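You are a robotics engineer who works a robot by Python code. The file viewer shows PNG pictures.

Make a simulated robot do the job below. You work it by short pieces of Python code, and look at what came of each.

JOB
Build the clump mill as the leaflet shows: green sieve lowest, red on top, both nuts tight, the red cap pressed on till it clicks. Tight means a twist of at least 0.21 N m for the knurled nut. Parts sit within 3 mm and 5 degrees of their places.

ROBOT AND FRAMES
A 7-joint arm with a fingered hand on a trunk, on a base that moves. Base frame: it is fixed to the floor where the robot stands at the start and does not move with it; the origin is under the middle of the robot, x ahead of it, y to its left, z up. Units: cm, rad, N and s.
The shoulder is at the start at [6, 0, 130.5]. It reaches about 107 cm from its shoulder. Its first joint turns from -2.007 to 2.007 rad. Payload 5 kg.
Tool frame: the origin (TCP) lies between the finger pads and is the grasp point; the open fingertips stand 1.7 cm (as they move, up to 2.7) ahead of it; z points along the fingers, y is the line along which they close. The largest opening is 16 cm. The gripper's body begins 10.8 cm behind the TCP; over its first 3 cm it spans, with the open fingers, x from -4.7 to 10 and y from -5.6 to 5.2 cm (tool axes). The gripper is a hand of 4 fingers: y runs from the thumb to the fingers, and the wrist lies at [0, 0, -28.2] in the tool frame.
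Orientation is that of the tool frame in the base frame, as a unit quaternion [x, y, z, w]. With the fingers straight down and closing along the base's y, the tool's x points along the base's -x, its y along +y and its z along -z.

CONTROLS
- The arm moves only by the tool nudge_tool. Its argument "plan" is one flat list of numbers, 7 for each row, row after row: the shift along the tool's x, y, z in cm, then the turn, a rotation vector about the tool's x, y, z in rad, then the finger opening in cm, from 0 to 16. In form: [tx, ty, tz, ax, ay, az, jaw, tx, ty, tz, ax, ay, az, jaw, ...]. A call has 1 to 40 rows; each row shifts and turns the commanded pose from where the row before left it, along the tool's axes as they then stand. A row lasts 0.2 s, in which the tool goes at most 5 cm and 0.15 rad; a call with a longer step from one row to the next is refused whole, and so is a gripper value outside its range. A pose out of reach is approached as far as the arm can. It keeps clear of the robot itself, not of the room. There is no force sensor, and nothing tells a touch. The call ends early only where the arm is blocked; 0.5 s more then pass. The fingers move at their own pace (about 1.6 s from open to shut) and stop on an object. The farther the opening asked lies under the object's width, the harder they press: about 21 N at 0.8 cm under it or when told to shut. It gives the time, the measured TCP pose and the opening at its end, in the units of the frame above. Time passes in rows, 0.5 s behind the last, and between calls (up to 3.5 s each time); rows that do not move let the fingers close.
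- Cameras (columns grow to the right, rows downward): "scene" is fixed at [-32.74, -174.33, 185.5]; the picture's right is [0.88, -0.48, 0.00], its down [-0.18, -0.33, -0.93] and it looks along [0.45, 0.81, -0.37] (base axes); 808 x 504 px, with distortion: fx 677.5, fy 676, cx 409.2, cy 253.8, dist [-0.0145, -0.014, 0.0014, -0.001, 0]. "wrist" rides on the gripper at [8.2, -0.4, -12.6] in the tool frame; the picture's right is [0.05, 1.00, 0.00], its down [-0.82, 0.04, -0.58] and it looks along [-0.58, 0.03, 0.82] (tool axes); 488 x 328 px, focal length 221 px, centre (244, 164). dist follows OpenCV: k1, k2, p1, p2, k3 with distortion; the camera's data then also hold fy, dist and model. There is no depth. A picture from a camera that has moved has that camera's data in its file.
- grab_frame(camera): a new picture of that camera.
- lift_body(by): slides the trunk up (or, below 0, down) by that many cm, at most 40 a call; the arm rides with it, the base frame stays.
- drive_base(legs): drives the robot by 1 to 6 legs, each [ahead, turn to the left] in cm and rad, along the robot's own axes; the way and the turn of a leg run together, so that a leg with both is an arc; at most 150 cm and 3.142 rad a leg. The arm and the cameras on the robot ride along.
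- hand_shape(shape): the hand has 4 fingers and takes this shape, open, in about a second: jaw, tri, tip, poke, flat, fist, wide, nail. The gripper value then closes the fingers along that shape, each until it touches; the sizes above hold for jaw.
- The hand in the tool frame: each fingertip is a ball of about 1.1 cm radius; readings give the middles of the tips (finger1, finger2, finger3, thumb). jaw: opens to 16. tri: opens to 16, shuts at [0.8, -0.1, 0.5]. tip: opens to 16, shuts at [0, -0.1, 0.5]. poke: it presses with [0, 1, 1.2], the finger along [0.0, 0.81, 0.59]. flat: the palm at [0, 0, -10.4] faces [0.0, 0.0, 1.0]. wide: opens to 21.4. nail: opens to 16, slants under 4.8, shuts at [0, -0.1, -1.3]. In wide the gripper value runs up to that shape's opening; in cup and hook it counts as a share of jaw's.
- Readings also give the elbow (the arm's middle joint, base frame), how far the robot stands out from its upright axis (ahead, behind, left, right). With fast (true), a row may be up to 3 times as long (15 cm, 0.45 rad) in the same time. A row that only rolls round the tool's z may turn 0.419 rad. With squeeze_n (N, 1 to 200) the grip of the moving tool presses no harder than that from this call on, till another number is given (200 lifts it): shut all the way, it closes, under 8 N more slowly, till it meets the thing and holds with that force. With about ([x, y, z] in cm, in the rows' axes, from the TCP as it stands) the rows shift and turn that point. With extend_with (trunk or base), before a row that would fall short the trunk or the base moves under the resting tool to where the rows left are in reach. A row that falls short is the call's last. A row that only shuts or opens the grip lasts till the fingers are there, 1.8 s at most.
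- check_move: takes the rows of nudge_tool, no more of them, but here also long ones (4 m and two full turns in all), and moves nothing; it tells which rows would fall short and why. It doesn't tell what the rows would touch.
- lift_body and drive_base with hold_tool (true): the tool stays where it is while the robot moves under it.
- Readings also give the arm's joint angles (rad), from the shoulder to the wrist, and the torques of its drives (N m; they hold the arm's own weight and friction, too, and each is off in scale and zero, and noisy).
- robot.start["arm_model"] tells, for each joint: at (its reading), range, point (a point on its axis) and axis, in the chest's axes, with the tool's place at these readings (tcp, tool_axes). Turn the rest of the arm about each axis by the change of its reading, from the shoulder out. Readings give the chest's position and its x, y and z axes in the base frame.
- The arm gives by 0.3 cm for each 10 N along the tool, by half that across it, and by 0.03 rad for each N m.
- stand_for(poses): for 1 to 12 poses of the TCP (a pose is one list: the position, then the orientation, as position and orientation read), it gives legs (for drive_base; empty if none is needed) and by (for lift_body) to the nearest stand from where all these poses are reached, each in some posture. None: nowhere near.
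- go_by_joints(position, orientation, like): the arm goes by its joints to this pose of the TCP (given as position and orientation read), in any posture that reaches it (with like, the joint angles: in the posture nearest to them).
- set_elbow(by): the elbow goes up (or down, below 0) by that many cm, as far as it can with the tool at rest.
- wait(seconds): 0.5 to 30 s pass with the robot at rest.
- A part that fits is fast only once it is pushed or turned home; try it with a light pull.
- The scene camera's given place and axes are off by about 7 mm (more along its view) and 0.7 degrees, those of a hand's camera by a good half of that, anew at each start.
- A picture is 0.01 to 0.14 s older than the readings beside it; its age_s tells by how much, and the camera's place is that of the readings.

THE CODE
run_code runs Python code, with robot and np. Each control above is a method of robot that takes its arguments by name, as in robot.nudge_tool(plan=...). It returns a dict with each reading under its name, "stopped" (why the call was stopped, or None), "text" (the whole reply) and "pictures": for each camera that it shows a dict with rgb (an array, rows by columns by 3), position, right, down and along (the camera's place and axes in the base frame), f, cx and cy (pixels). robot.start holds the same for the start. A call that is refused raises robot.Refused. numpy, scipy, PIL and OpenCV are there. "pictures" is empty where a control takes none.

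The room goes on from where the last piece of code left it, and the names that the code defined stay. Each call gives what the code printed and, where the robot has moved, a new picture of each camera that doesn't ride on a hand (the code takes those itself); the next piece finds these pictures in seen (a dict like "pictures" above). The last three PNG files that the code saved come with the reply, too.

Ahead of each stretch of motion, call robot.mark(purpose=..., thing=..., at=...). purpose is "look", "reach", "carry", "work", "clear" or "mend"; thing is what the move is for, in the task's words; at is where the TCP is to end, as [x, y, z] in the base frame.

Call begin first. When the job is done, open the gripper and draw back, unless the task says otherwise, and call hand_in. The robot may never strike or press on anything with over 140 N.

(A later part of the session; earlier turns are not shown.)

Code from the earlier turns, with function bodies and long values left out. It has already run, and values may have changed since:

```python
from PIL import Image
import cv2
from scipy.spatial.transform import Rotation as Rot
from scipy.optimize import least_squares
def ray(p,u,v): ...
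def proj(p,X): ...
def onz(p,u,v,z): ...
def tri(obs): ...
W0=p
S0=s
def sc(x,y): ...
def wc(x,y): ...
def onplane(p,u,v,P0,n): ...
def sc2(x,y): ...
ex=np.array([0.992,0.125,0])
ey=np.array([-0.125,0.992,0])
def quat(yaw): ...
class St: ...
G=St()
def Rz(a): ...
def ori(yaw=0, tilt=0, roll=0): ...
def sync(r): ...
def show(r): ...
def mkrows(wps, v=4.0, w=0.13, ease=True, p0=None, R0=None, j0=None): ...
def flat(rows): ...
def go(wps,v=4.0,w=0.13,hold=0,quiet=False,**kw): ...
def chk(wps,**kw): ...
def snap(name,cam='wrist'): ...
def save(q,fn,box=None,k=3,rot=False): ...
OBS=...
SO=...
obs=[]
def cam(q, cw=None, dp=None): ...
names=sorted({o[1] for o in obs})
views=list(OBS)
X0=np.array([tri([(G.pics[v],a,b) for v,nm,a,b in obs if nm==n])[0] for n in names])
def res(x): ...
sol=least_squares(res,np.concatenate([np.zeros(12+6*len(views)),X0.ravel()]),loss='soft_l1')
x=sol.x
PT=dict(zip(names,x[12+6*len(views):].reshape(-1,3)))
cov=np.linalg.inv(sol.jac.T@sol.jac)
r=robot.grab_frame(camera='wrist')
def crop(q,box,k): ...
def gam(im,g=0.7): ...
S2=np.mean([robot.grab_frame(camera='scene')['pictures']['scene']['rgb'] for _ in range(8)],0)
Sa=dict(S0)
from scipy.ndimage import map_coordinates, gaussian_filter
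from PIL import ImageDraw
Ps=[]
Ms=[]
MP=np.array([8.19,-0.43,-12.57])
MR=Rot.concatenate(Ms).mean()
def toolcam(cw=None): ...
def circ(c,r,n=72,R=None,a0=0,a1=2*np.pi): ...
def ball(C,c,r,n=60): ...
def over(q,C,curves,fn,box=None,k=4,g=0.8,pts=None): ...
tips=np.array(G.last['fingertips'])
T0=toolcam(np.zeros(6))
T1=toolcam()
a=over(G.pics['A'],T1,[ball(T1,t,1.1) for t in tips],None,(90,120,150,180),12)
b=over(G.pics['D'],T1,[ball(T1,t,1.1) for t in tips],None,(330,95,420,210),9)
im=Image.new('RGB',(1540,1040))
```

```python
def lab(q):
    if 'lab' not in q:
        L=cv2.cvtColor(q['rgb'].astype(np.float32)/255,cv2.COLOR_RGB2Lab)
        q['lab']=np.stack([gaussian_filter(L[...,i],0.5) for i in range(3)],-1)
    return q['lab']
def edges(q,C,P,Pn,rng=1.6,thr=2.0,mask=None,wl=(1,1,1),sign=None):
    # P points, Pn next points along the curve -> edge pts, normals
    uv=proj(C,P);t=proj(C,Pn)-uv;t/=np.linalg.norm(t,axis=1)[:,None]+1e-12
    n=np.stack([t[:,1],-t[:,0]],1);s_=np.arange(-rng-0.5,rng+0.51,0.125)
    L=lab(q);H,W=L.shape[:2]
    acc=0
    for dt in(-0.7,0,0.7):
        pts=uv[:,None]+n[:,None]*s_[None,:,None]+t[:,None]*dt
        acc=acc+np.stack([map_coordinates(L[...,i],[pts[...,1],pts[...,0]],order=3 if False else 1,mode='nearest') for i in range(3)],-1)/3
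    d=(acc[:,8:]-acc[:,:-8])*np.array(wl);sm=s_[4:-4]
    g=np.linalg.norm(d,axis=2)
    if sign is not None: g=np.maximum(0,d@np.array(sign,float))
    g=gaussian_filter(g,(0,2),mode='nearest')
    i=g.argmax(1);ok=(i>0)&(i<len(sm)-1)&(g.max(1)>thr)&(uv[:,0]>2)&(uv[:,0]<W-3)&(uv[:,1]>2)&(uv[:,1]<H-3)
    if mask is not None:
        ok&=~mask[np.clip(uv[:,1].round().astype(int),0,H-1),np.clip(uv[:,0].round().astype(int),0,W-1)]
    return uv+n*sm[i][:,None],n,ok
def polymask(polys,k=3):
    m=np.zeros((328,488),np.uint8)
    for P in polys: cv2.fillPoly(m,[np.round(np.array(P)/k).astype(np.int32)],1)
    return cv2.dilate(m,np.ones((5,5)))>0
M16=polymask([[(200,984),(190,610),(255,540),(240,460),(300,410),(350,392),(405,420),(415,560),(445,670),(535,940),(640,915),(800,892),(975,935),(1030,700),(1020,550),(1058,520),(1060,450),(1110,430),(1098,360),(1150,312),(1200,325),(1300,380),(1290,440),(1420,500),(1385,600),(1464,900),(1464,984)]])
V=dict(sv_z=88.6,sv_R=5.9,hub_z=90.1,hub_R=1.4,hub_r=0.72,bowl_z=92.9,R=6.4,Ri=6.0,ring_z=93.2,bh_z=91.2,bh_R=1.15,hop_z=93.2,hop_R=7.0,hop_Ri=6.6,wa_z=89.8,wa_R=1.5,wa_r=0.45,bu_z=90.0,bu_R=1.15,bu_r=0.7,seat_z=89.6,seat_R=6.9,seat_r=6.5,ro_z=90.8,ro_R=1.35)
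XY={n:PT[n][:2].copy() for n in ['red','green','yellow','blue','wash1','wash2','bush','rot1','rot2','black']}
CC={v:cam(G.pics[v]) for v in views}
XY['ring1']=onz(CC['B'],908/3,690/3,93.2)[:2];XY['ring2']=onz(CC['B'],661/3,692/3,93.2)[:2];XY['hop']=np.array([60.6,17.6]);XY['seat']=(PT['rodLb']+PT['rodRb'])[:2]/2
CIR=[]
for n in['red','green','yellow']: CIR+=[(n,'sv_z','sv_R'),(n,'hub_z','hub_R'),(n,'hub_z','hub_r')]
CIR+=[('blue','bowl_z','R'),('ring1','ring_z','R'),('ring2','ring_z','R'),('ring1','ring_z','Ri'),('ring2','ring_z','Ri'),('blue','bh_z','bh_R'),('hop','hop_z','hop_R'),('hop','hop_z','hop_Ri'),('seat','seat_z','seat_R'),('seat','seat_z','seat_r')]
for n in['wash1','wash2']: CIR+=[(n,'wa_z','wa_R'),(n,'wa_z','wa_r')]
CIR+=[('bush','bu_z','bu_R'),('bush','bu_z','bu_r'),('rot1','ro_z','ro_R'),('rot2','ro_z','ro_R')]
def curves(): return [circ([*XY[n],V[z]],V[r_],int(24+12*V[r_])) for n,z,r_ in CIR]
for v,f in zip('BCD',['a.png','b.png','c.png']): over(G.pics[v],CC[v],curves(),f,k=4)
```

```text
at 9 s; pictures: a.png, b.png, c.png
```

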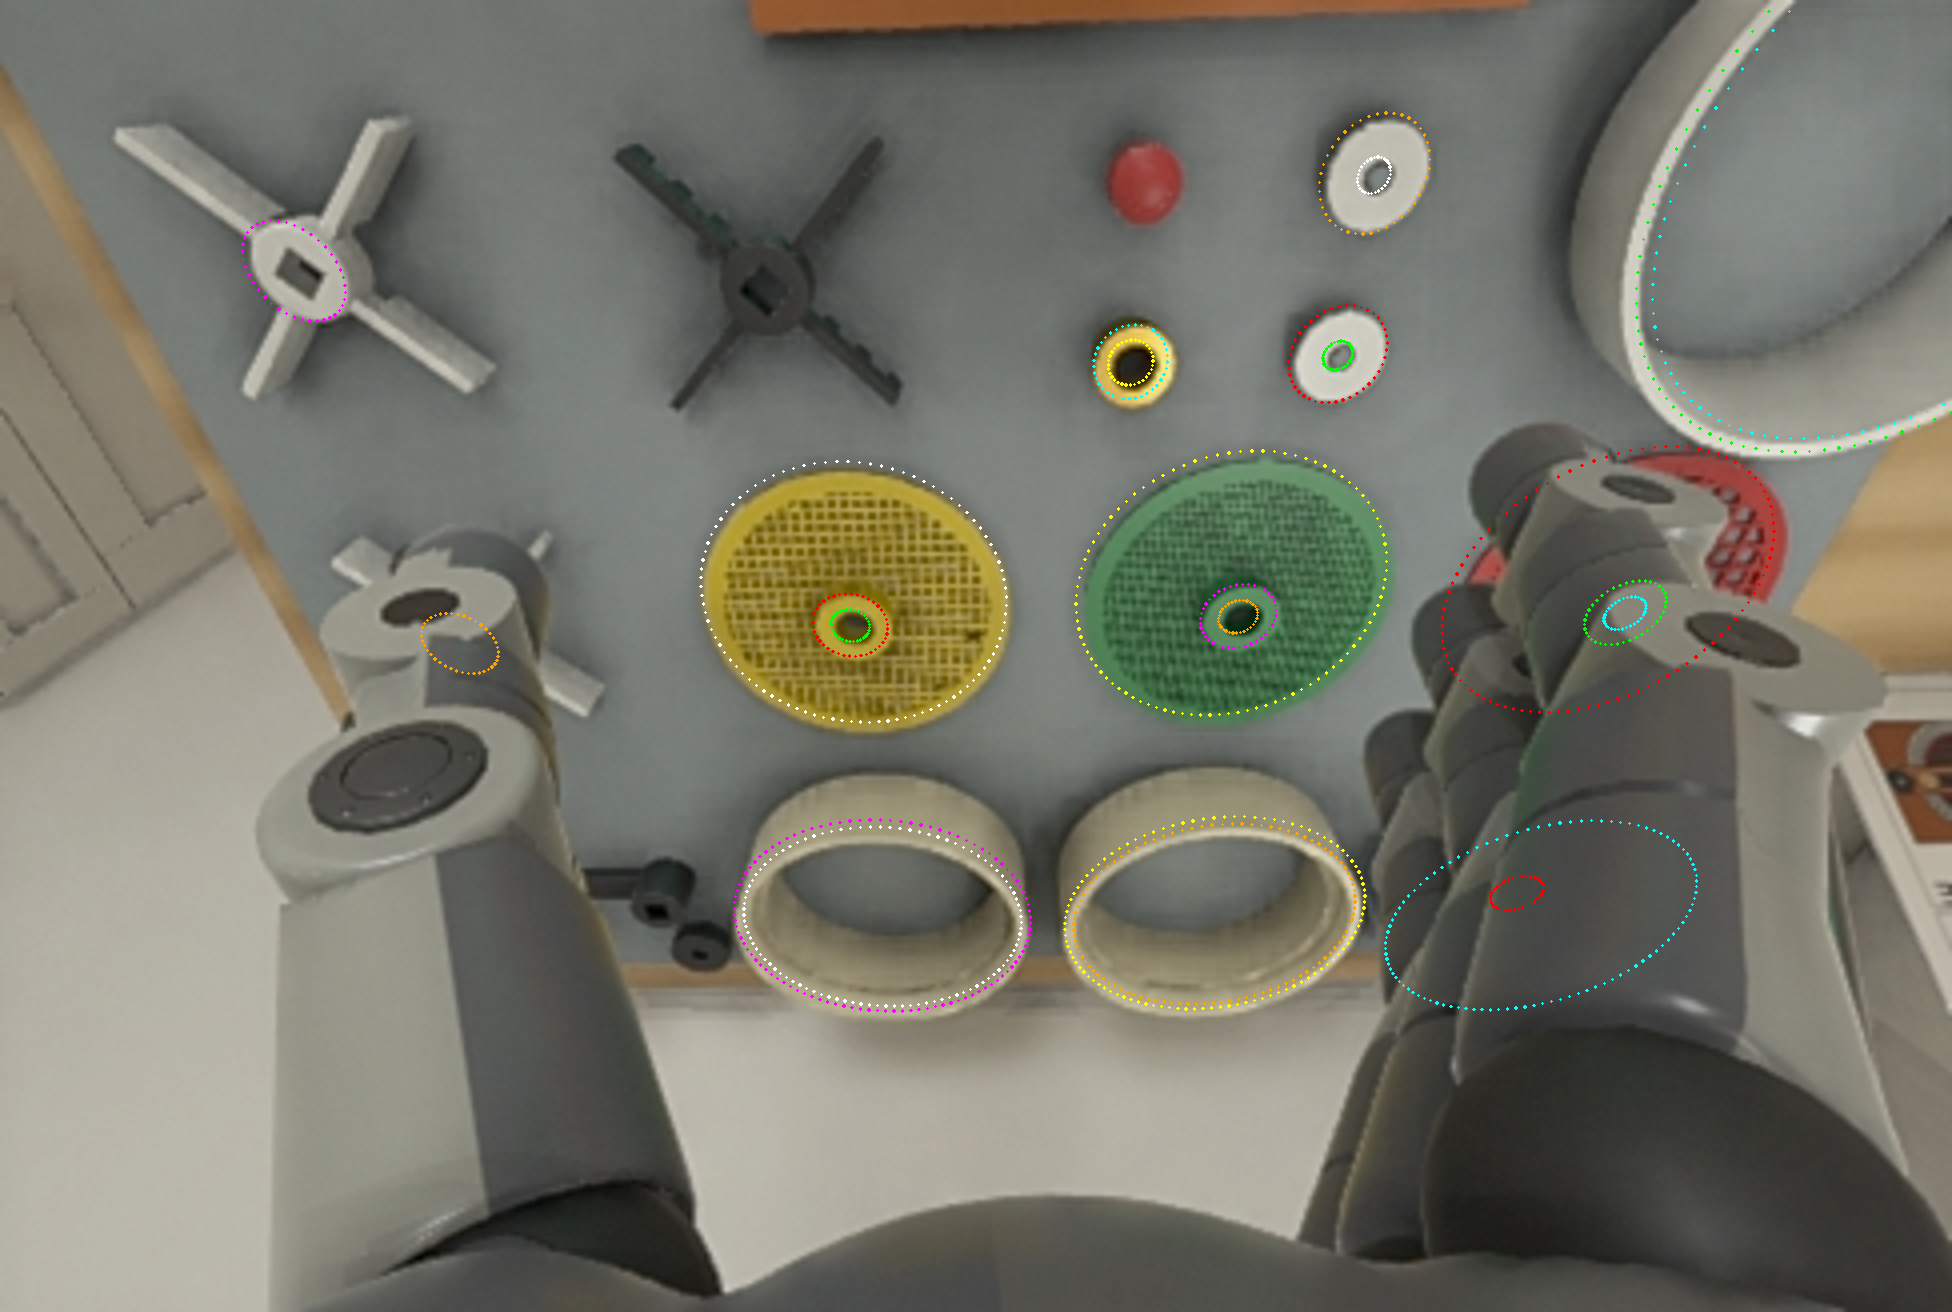

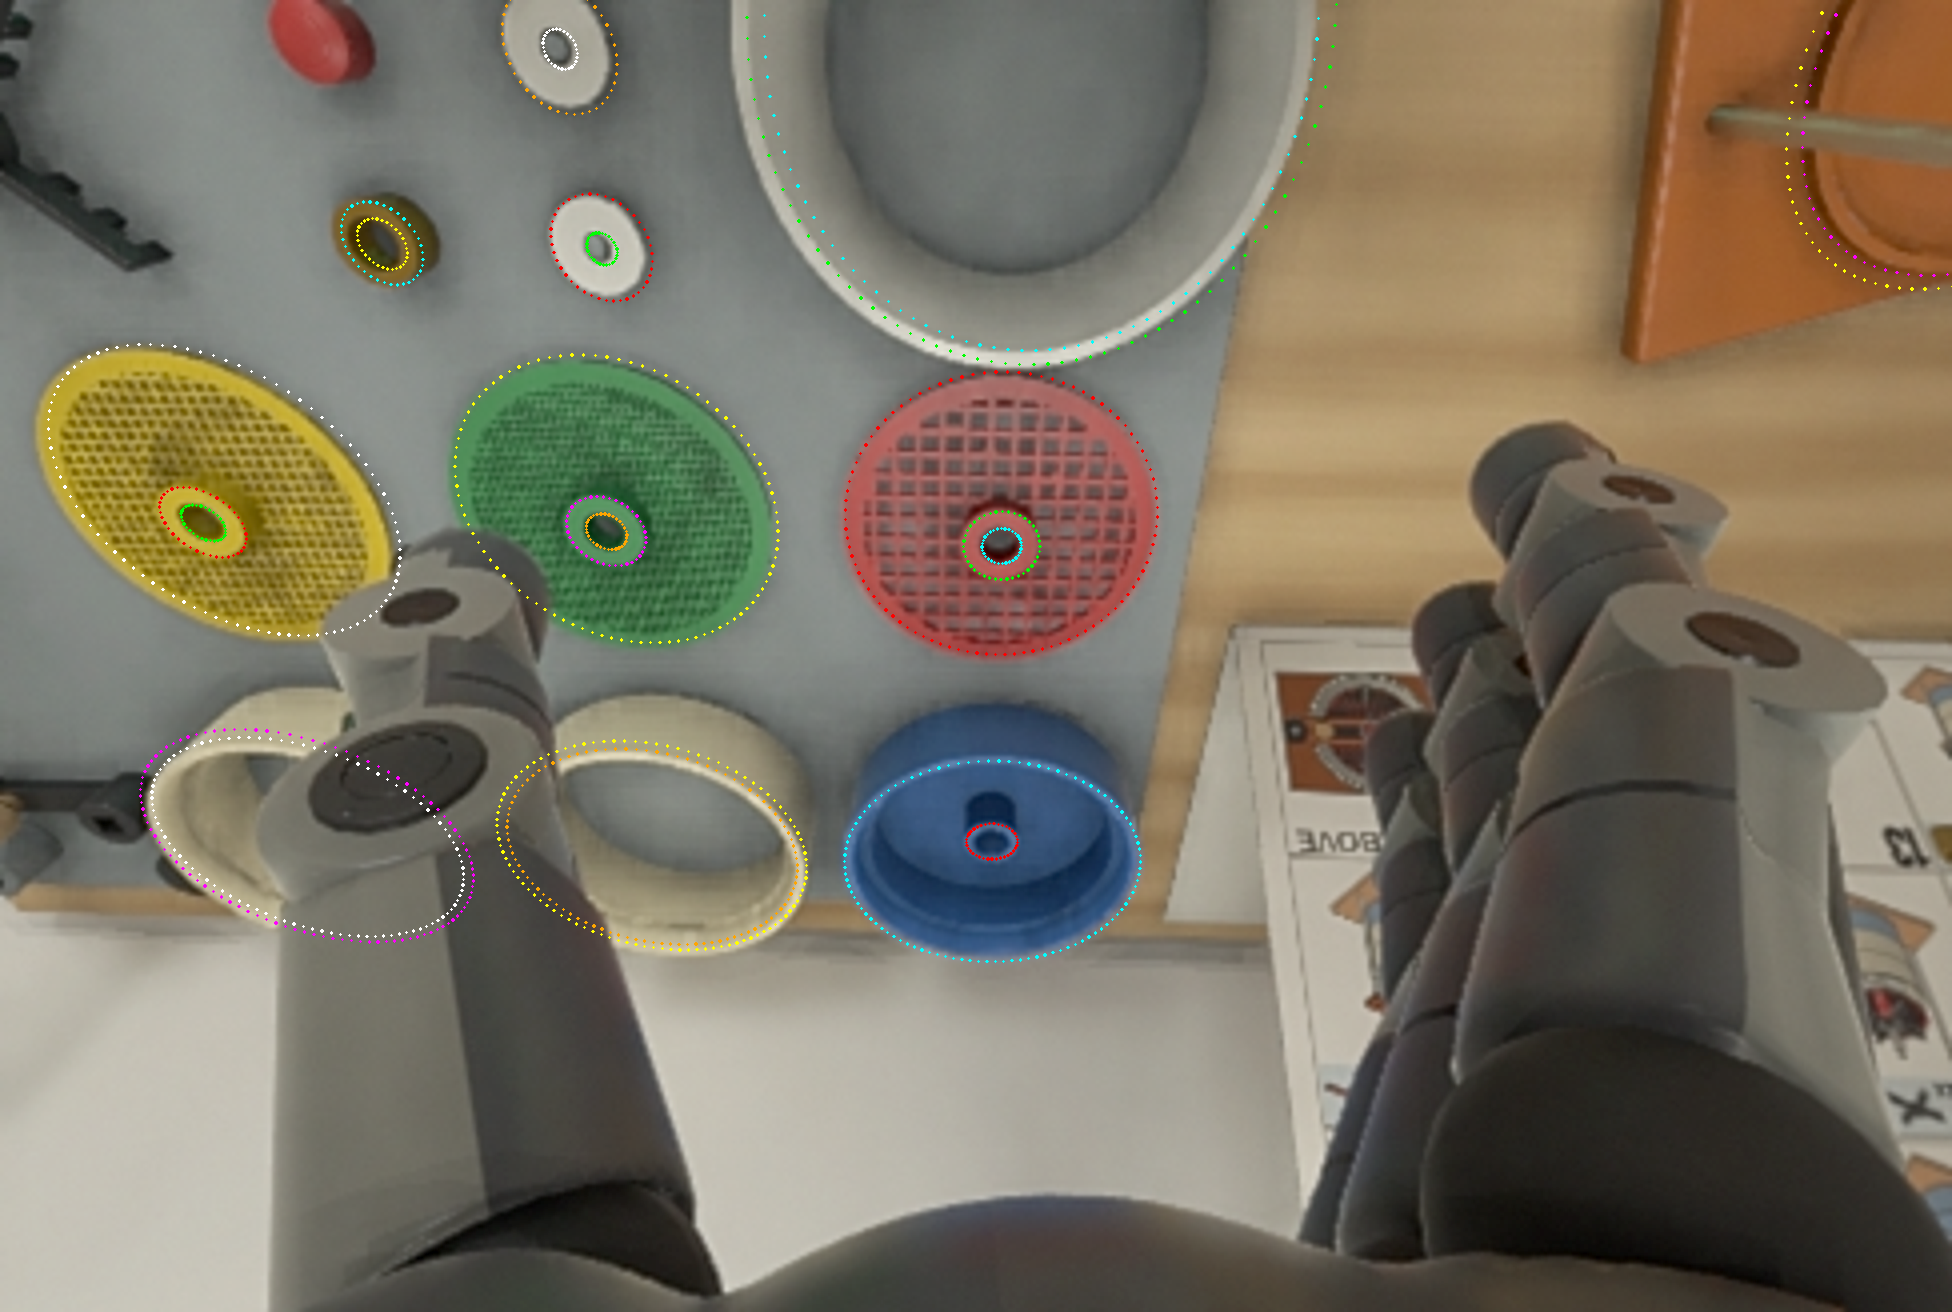

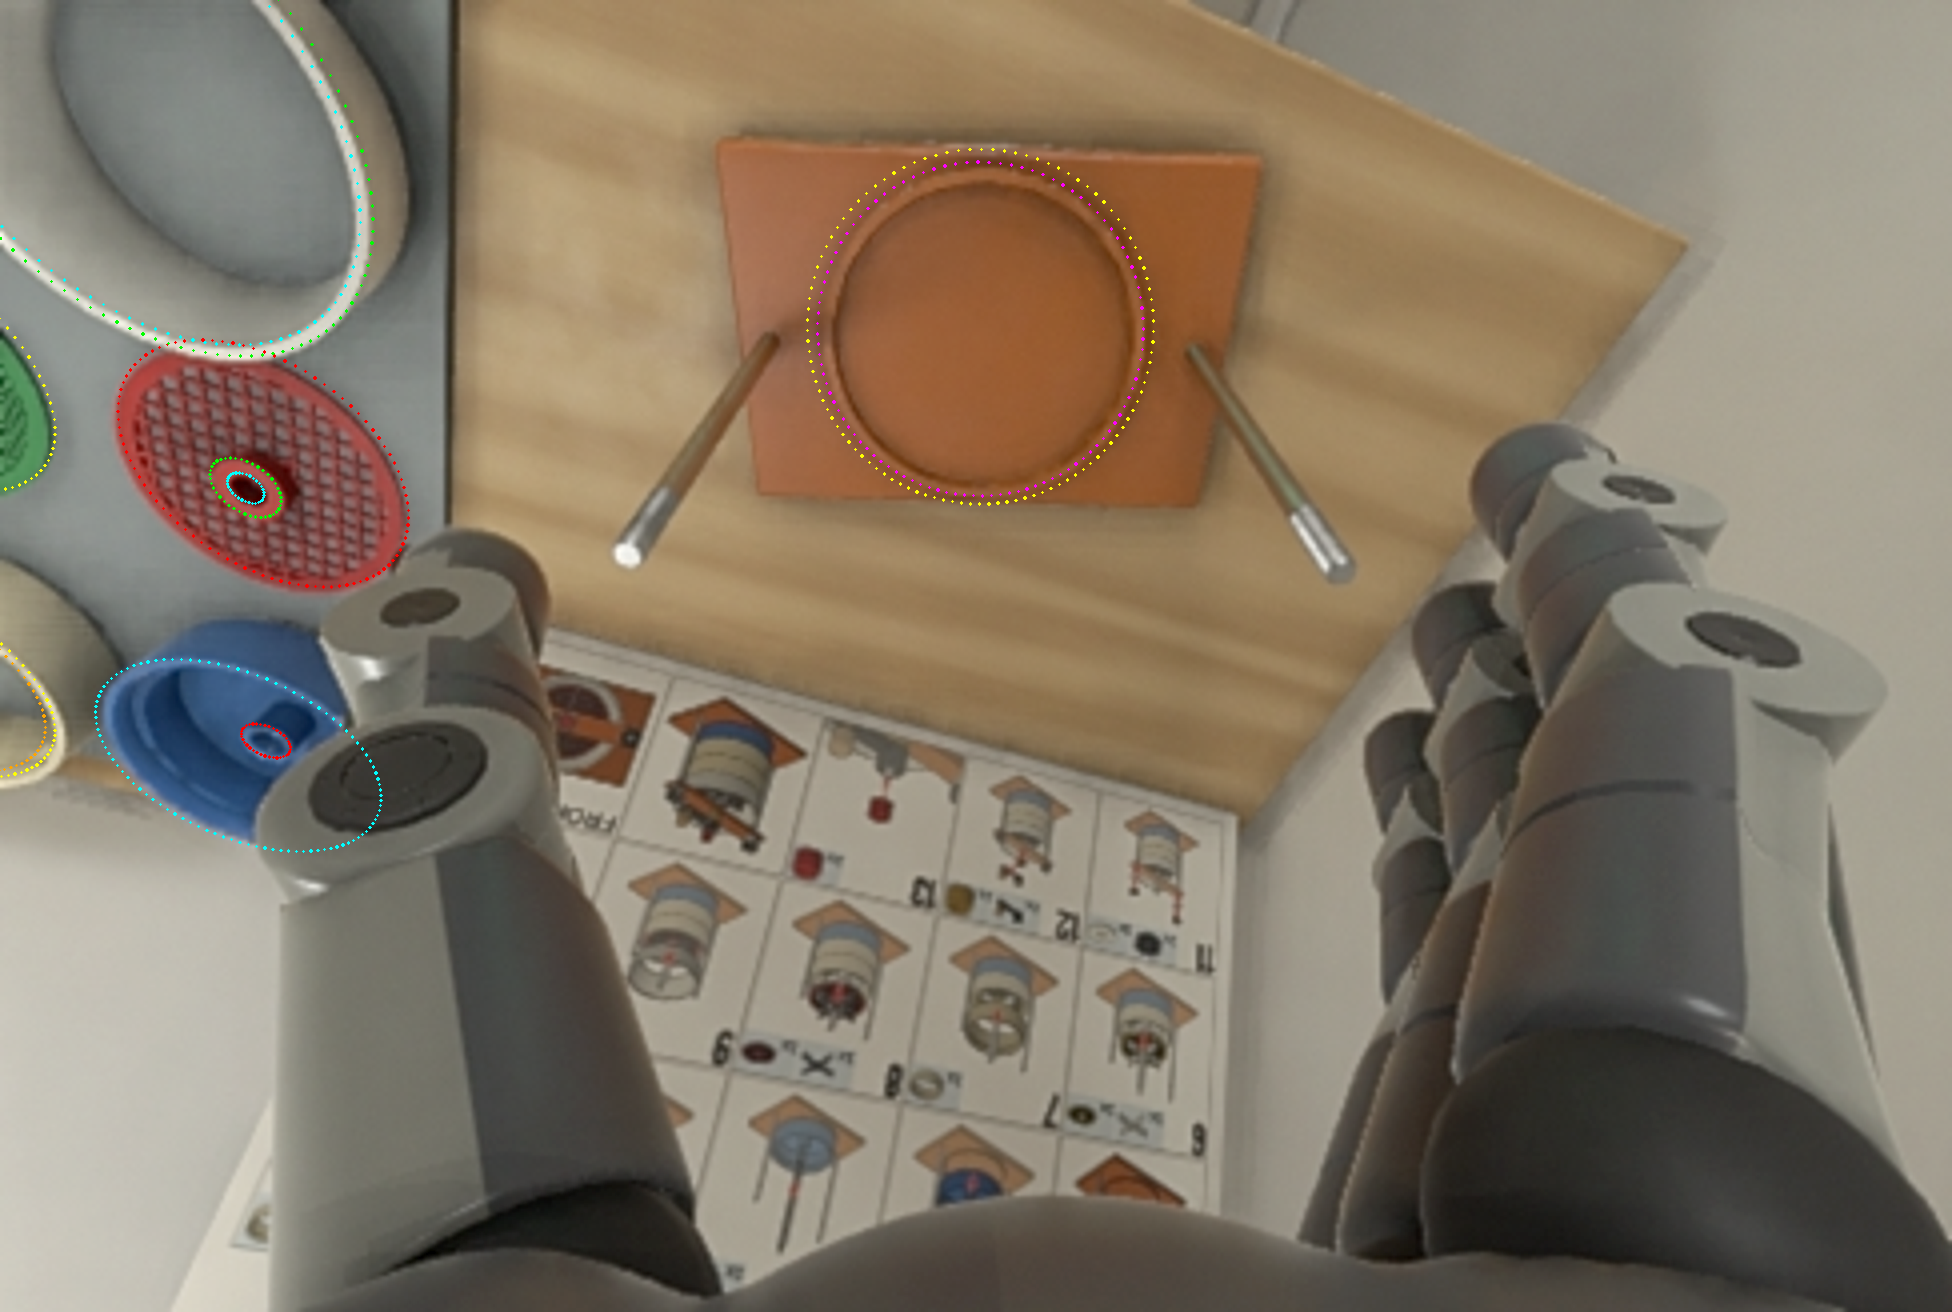

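```python
V.update(seat_R=6.3,seat_r=5.9,sv_z=88.8,sv_R=5.85,R=6.3,Ri=5.95,bu_R=1.25,hop_R=7.0,wa_R=1.42,wa_r=0.36,ro_R=1.28,hop_z=93.0)
XY['hop']+=[0.15,-0.35];XY['ring1']+=[0.5,0];XY['ring2']+=[0.5,0];XY['seat']+=[0.05,0.1]
SG={('red','sv_R'):(0,-1,-.5),('green','sv_R'):(0,1,-.5),('yellow','sv_R'):(0,0,-1),'hub_r':(1,0,0),'Ri':(1,0,0),'hop_Ri':(1,0,0),'hop_R':(-1,0,0),'wa_R':(-1,0,0),'wa_r':(1,0,0),'bu_r':(1,0,0),'seat_r':(1,0,0),'seat_R':(-1,0,0),'ro_R':(-1,0,0),'bh_R':(-1,0,0),'hub_R':(-1,0,0)}
DP={v:x[12+6*i:18+6*i].copy() for i,v in enumerate(views)}
MASK={v:M16 for v in views}
SKIP={('L1',n) for n in XY if n!='blue'}
ONLY={}
def getcam(v): return cam(G.pics[v],G.cs if v[0]=='S' else G.cw,None if v[0]=='S' else DP[v])
def extract(rng):
    E=[]
    for v in DP:
        C=getcam(v);q=G.pics[v]
        for n,z,r_ in CIR:
            if (v,n) in SKIP or (v in ONLY and n not in ONLY[v]): continue
            c=np.array([*XY[n],V[z]]);dep=(c-C['position'])@C['along']
            if dep<5: continue
            rp=V[r_]/dep*220
            if rp<2.2: continue
            N=int(np.clip(rp*2.2,8,70));a=np.linspace(0,2*np.pi,N,endpoint=False);U=np.stack([np.cos(a),np.sin(a),0*a],1)
            P=c+V[r_]*U;Pn=c+V[r_]*np.stack([np.cos(a+.01),np.sin(a+.01),0*a],1)
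            uv=proj(C,P);t=proj(C,Pn)-uv;nn=np.stack([t[:,1],-t[:,0]],1)
            sg=SG.get((n,r_),SG.get(r_))
            out=np.sign(np.median(np.sum(nn*(uv-uv.mean(0)),1)))
            e_,n_,ok=edges(q,C,P,Pn,rng=rng,mask=MASK[v],sign=None if sg is None else np.array(sg)*out,thr=2.5)
            if ok.sum()>=5: E.append((v,n,z,r_,U[ok],e_[ok],n_[ok]))
    return E
TIPE=[]
for ti,box,k,ox,pts in [(3,(90,120),12,0,[(400,170),(500,230),(560,310),(575,380)]),(0,(330,95),9,725,[(1062,245),(1080,175),(1130,125),(1200,98)]),(1,(330,95),9,725,[(933,570),(950,510),(1000,470)]),(2,(330,95),9,725,[(824,830),(850,780),(900,750)])]:
    for a,b in pts: TIPE.append((ti,box[0]+(a-ox)/k-0.5,box[1]+b/k-0.5))
TIP16=np.array([[3.03,9.05,0.62],[-0.03,9.0,0.68],[-2.97,8.98,0.62],[-0.02,-9.19,0.45]])
PN=[n for n in names if n not in XY]
ZK=dict(red='hub_z',green='hub_z',yellow='hub_z',blue='bh_z',wash1='wa_z',wash2='wa_z',bush='bu_z',rot1='ro_z',rot2='ro_z',black='ro_z')
EXTRA=[]
def BA(E,verbose=True):
    vk=list(V);xk=list(XY);dk=list(DP)
    x0=np.concatenate([G.cw,G.cs,[V[k] for k in vk],np.ravel([XY[k] for k in xk]),np.ravel([DP[k] for k in dk]),np.ravel([PT[k] for k in PN])])
    v0=np.array([V[k] for k in vk])
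    def un(x):
        i=12;v=dict(zip(vk,x[i:i+len(vk)]));i+=len(vk)
        xy=dict(zip(xk,x[i:i+2*len(xk)].reshape(-1,2)));i+=2*len(xk)
        dp=dict(zip(dk,x[i:i+6*len(dk)].reshape(-1,6)));i+=6*len(dk)
        return v,xy,dp,dict(zip(PN,x[i:].reshape(-1,3)))
    cache={}
    def cc(k,c6,d6):
        key=(k,c6.tobytes(),None if d6 is None else d6.tobytes())
        if key not in cache: cache[key]=cam(G.pics[k],c6,d6)
        return cache[key]
    def f(x):
        v,xy,dp,pt=un(x);C={k:cc(k,x[:6],dp[k]) for k in dk};C['S0']=cc('S0',x[6:12],None)
        out=[]
        for vw,n,z,r_,U,e_,n_ in E:
            out.append(np.sum((proj(C[vw],np.array([*xy[n],v[z]])+v[r_]*U)-e_)*n_,1)/0.5)
        for vw,nm,a,b in obs:
            X=pt[nm] if nm in pt else np.array([*xy[nm],v[ZK[nm]]])
            out.append((proj(C[vw],X)[0]-(a,b))/(0.4 if vw=='S0' else 0.5))
        T=toolcam(x[:6])
        for ti,a,b in TIPE:
            o,d=ray(T,a,b);out.append([(np.linalg.norm(np.cross(TIP16[ti]-o,d))-1.1)/0.15])
        for fn in EXTRA: out.append(np.atleast_1d(fn(x,v,xy,pt)))
        D=np.array([dp[k] for k in dk])
        out+=[x[:3]/0.3,x[3:6]/0.005,x[6:9]/0.7,x[9:12]/0.012,(D[:,:3]/0.06).ravel(),(D[:,3:]/0.0016).ravel(),(np.array([v[k] for k in vk])-v0)/1.0,(pt['rodLt']-pt['rodLb'])[:2]/0.05,(pt['rodRt']-pt['rodRb'])[:2]/0.05,[(pt['rodLt'][2]-pt['rodRt'][2])/0.02],(xy['seat']-(pt['rodLt']+pt['rodRt'])[:2]/2)/0.03]
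        return np.concatenate(out)
    s_=least_squares(f,x0,loss='soft_l1',x_scale='jac',max_nfev=15)
    x=s_.x;G.cw=x[:6];G.cs=x[6:12];v,xy,dp,pt=un(x);V.update(v);XY.update(xy);DP.update(dp);PT.update(pt)
    if verbose:
        sd=np.sqrt(np.diag(np.linalg.pinv(s_.jac.T@s_.jac)))
        print('rms',np.sqrt(np.mean(s_.fun**2)),'cw',G.cw.round(4).tolist(),'sd',sd[:6].round(4).tolist())
        print({k:round(float(V[k]),2) for k in V});print({k:XY[k].round(2).tolist() for k in XY});print({k:PT[k].round(2).tolist() for k in PN})
        print({k:DP[k].round(3).tolist() for k in DP})
import time;t0=time.time()
for rng in(2.2,1.4,1.0): BA(extract(rng),rng==1.0)
print(time.time()-t0)
for v,f in zip('BCD',['a.png','b.png','c.png']): over(G.pics[v],getcam(v),curves(),f,k=4)
```

```text
rms 0.4604687541909636 cw [-0.2313, -0.1135, -0.613, 0.0032, -0.0009, 0.0002] sd [0.0661, 0.076, 0.1301, 0.0013, 0.0011, 0.0012]
{'sv_z': 89.06, 'sv_R': 5.86, 'hub_z': 90.13, 'hub_R': 1.41, 'hub_r': 0.71, 'bowl_z': 92.75, 'R': 6.43, 'Ri': 5.93, 'ring_z': 92.96, 'bh_z': 91.38, 'bh_R': 1.23, 'hop_z': 93.06, 'hop_R': 7.02, 'hop_Ri': 6.58, 'wa_z': 89.82, 'wa_R': 1.38, 'wa_r': 0.43, 'bu_z': 90.22, 'bu_R': 1.2, 'bu_r': 0.72, 'seat_z': 89.9, 'seat_R': 6.4, 'seat_r': 6.01, 'ro_z': 90.8, 'ro_R': 1.3}
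{'red': [75.27, 18.87], 'green': [76.97, 4.63], 'yellow': [78.85, -9.75], 'blue': [89.46, 20.87], 'wash1': [62.36, 4.5], 'wash2': [67.32, 5.15], 'bush': [68.17, -1.29], 'rot1': [67.84, -25.8], 'rot2': [80.7, -24.13], 'black': [66.91, -12.56], 'ring1': [91.3, 6.51], 'ring2': [93.16, -7.87], 'hop': [61.04, 16.95], 'seat': [55.34, 44.75]}
{'barC': [57.96, -3.13, 89.66], 'barL': [56.91, 5.56, 89.52], 'barR': [59.09, -11.67, 89.71], 'bc1': [53.3, 32.99, 89.13], 'bc2': [44.82, 50.74, 88.82], 'bc3': [57.29, 56.77, 88.91], 'bc4': [65.76, 38.76, 88.94], 'cap': [63.13, -1.95, 89.85], 'corner': [52.78, -36.84, 87.5], 'cornerL': [39.44, 68.1, 87.58], 'crank': [95.1, -18.43, 90.77], 'knob': [95.52, -24.03, 92.18], 'matc': [59.95, -33.98, 88.35], 'nut1': [90.45, -25.64, 89.87], 'nut2': [99.2, -17.05, 89.81], 'rodLb': [51.65, 52.47, 89.48], 'rodLt': [51.65, 52.48, 107.15], 'rodRb': [59.07, 36.97, 89.3], 'rodRt': [59.06, 37.0, 107.15]}
{'W0': [0.065, 0.022, 0.041, 0.001, 0.001, 0.0], 'A': [-0.089, 0.024, 0.005, 0.0, 0.001, 0.001], 'B': [-0.025, -0.14, -0.094, -0.0, 0.0, -0.001], 'C': [0.079, 0.073, -0.039, 0.0, -0.001, 0.0], 'D': [-0.017, -0.079, 0.035, -0.0, 0.0, -0.002], 'L1': [-0.002, 0.02, 0.016, -0.0, -0.001, 0.0]}
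27.56314754486084
at 9 s; pictures: a.png, b.png, c.png
```

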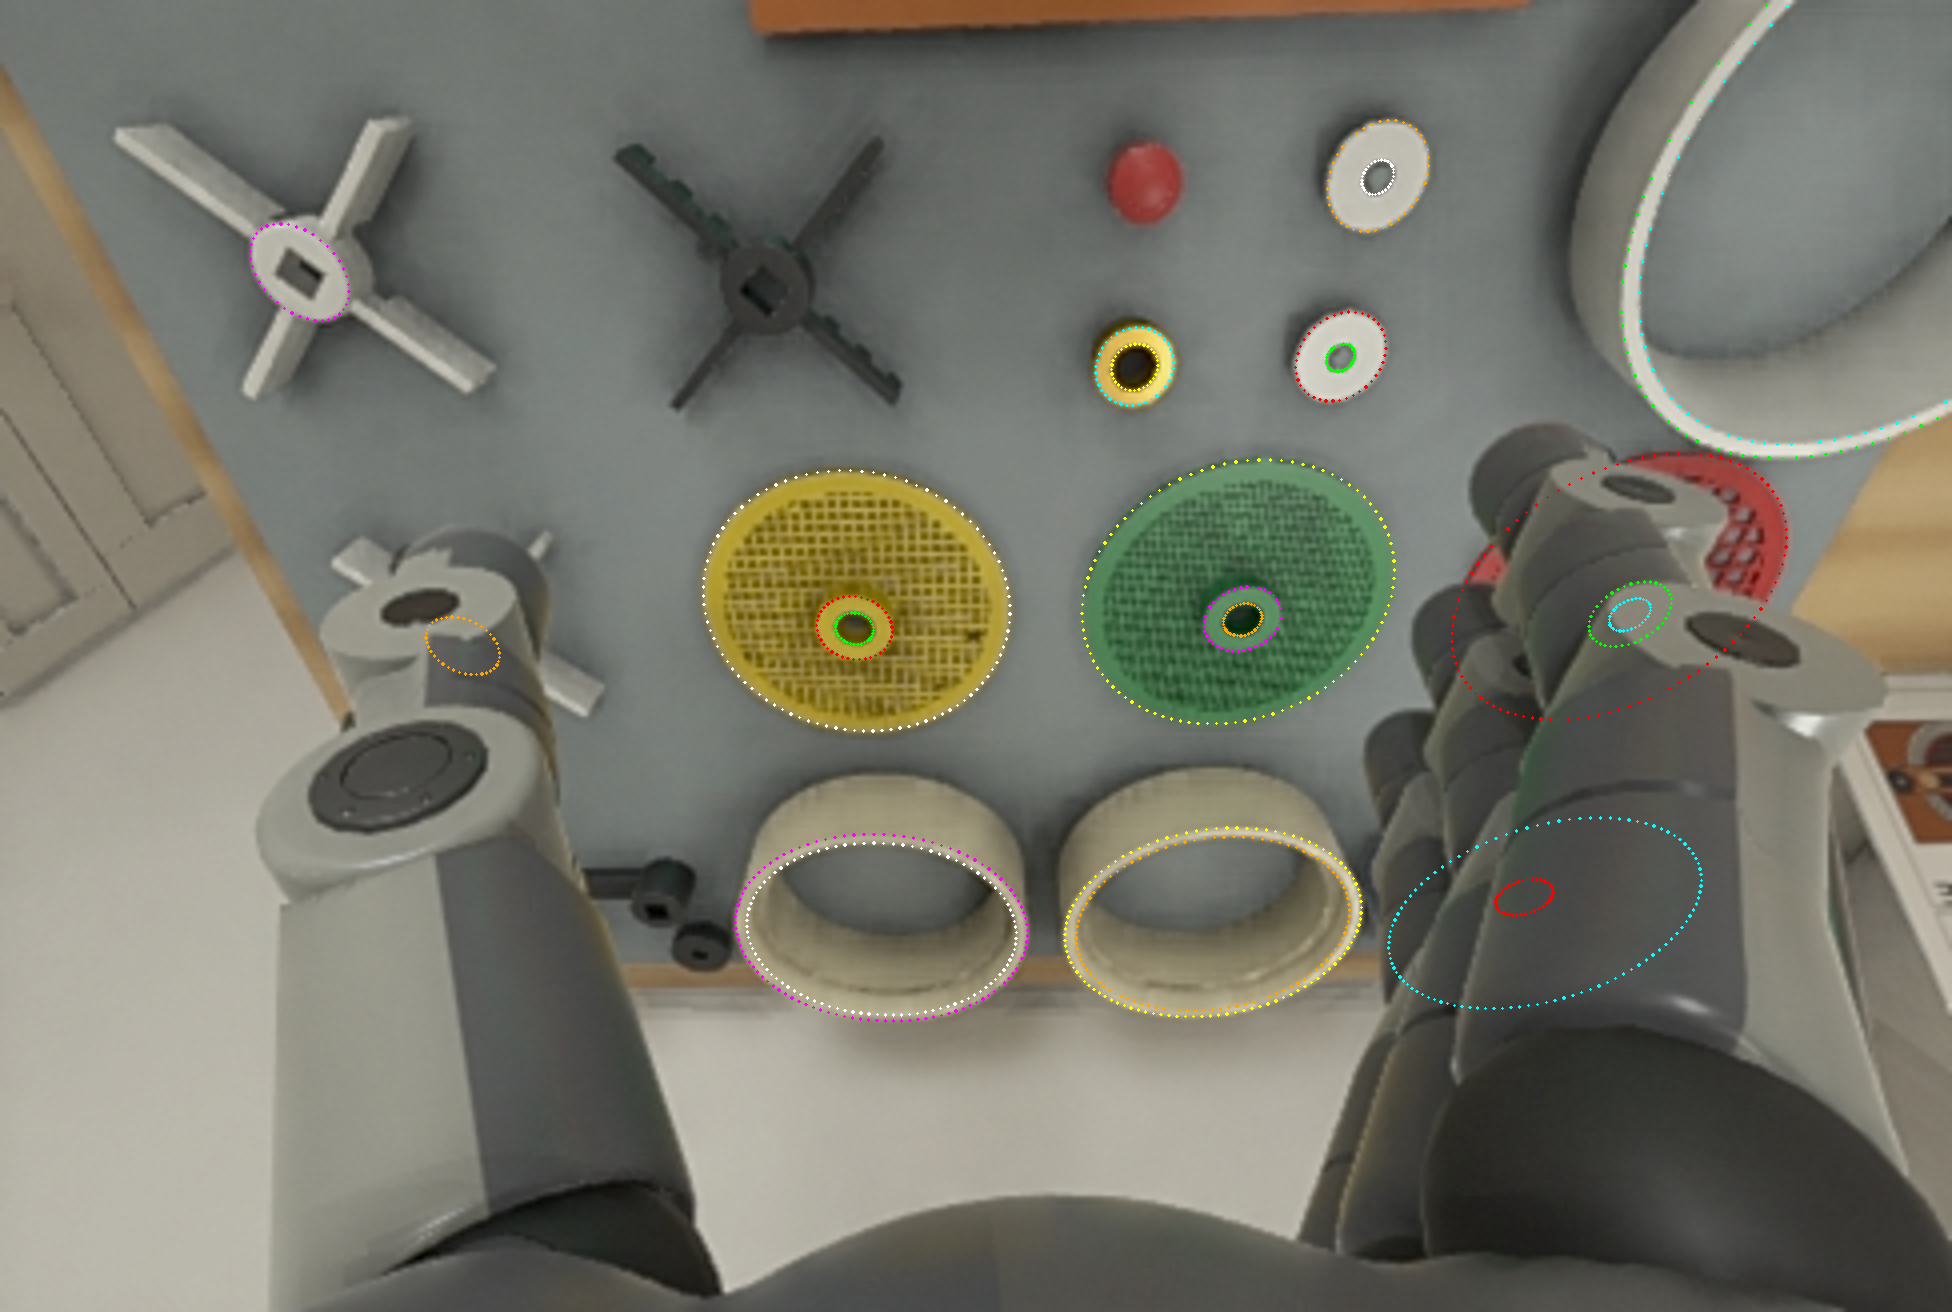

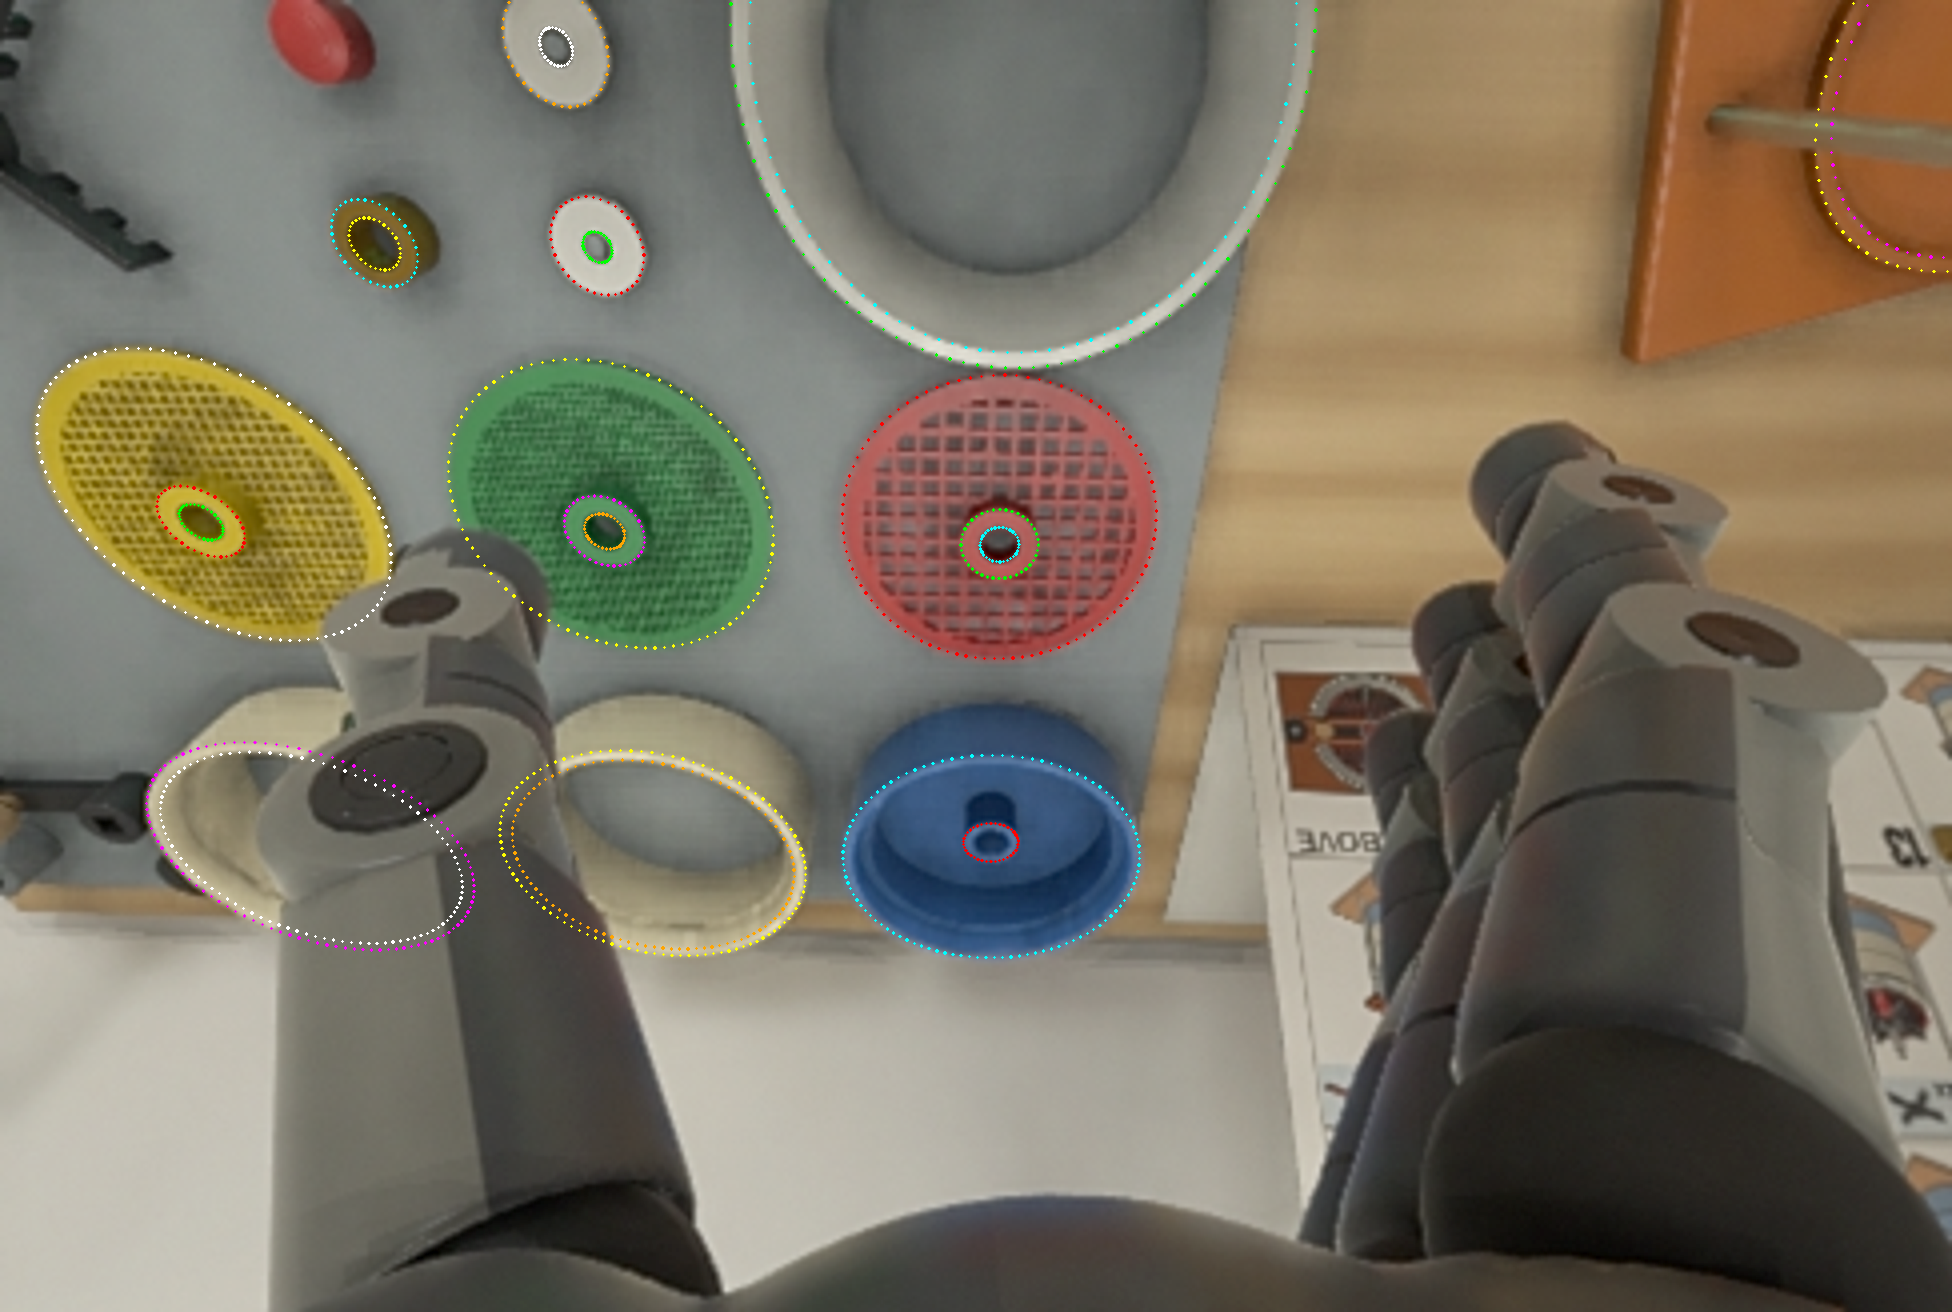

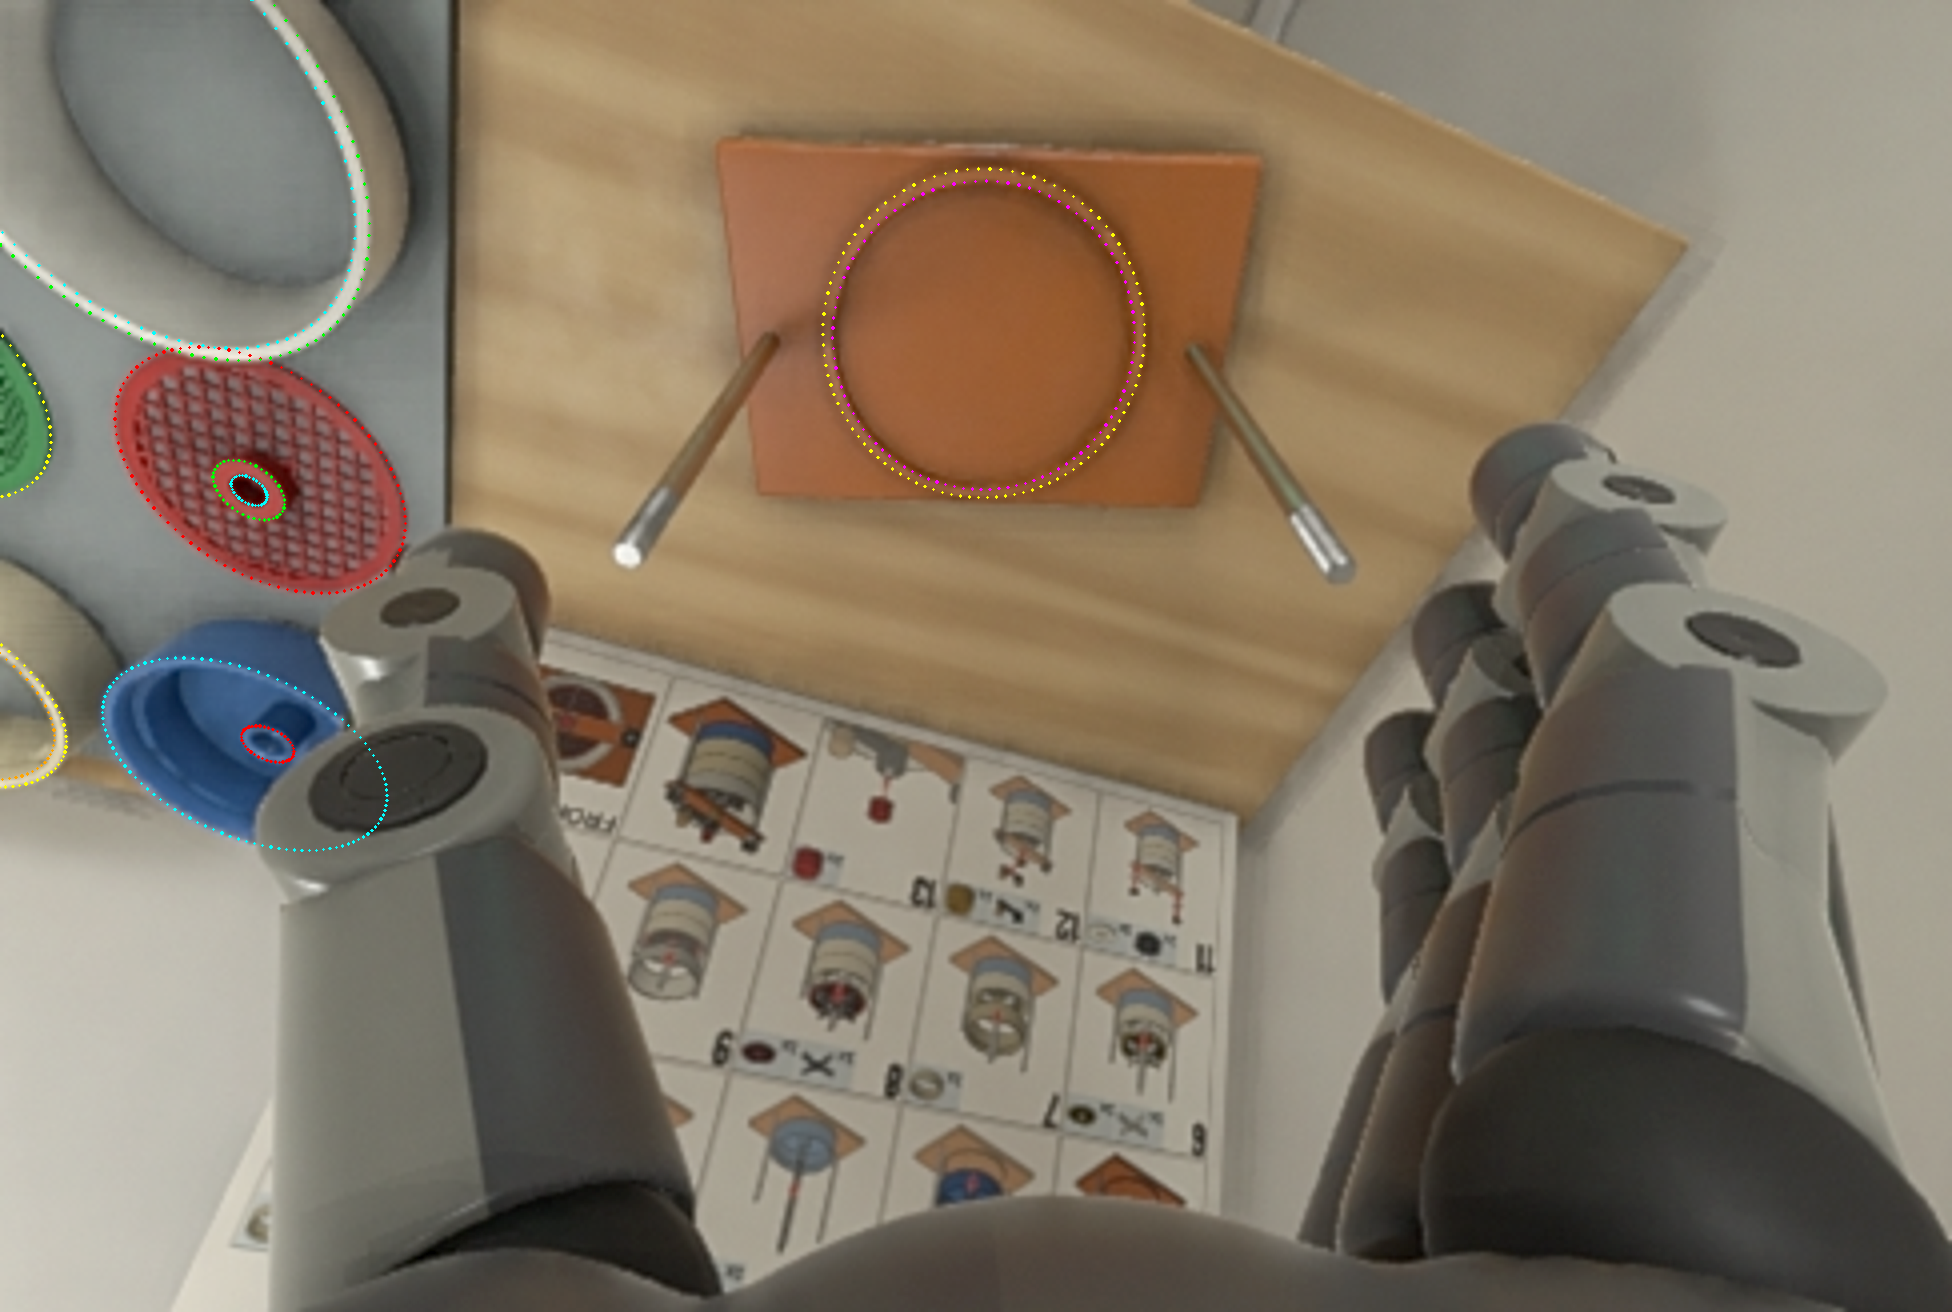

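```python
SC=cam(S0)
def bench(X): return np.array([X[0]*ex[0]+X[1]*ex[1],X[0]*ey[0]+X[1]*ey[1],X[2]])
yb=np.arctan2(*(XY['red']-XY['yellow'])[::-1])-np.pi/2;print('mat yaw',yb)
ex=np.array([np.cos(yb),np.sin(yb),0]);ey=np.array([-np.sin(yb),np.cos(yb),0])
LBR=tri([(getcam('C'),925/3-.5,470/3-.5),(getcam('L1'),(1952-1663)/4-.5,(1312-1192)/4-.5)]);print(LBR,bench(LBR[0]))
LTR=tri([(getcam('L1'),(1952-1808)/4-.5,(1312-220)/4-.5),(SC,340+525/5-.5,940/5-.5)]);print(LTR,bench(LTR[0]))
print('bowl',bench([*XY['blue'],0]),'ring1',bench([*XY['ring1'],0]),'seat',bench([*XY['seat'],0]))
print('bench back edge',bench(onz(getcam('C'),1180/4,937/4,88)),bench(onz(getcam('B'),1000/4,985/4,88)))
print('mat z from edges:')
for v,pts in [('C',[(1243,285),(1165,690)]),('D',[(452,20),(447,500)])]:
    print(v,[[round(bench(onz(getcam(v),a/4-.5,b/4-.5,z))[1],2) for a,b in pts] for z in(88,88.5,89)])
BY=np.arctan2(*(PT['rodLt']-PT['rodRt'])[1::-1])-np.pi/2;print('base yaw',BY)
bx,by=XY['blue']
chk([([72,25,108],ori(0.9),15),([bx-1,by-0.5,99],ori(1.25),14.8),([bx,by,91.8],None,None)])
```

```text
mat yaw 0.12449645349926075
(array([78.42, 29.21, 88.39]), [0.0, 0.0]) [81.44 19.24 88.39]
(array([ 93.65,  30.83, 114.21]), [0.15, 0.15]) [ 96.76  18.97 114.21]
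bowl [91.36  9.6   0.  ] ring1 [91.4  -4.87  0.  ] seat [60.47 37.53  0.  ]
bench back edge [102.28  20.61  88.  ] [102.47 -14.03  88.  ]
mat z from edges:
C [[np.float64(17.06), np.float64(17.04)], [np.float64(16.92), np.float64(16.9)], [np.float64(16.77), np.float64(16.76)]]
D [[np.float64(16.48), np.float64(16.55)], [np.float64(16.71), np.float64(16.78)], [np.float64(16.94), np.float64(17.01)]]
base yaw 0.4460677766880581
every row is in reach
fingertips at the last pose, as now bent (base frame): [[79.9, 21.0, 91.1], [80.8, 23.9, 91.1], [81.7, 26.7, 91.1], [98.1, 18.2, 91.3]]
at 9 s; pictures: scene
```

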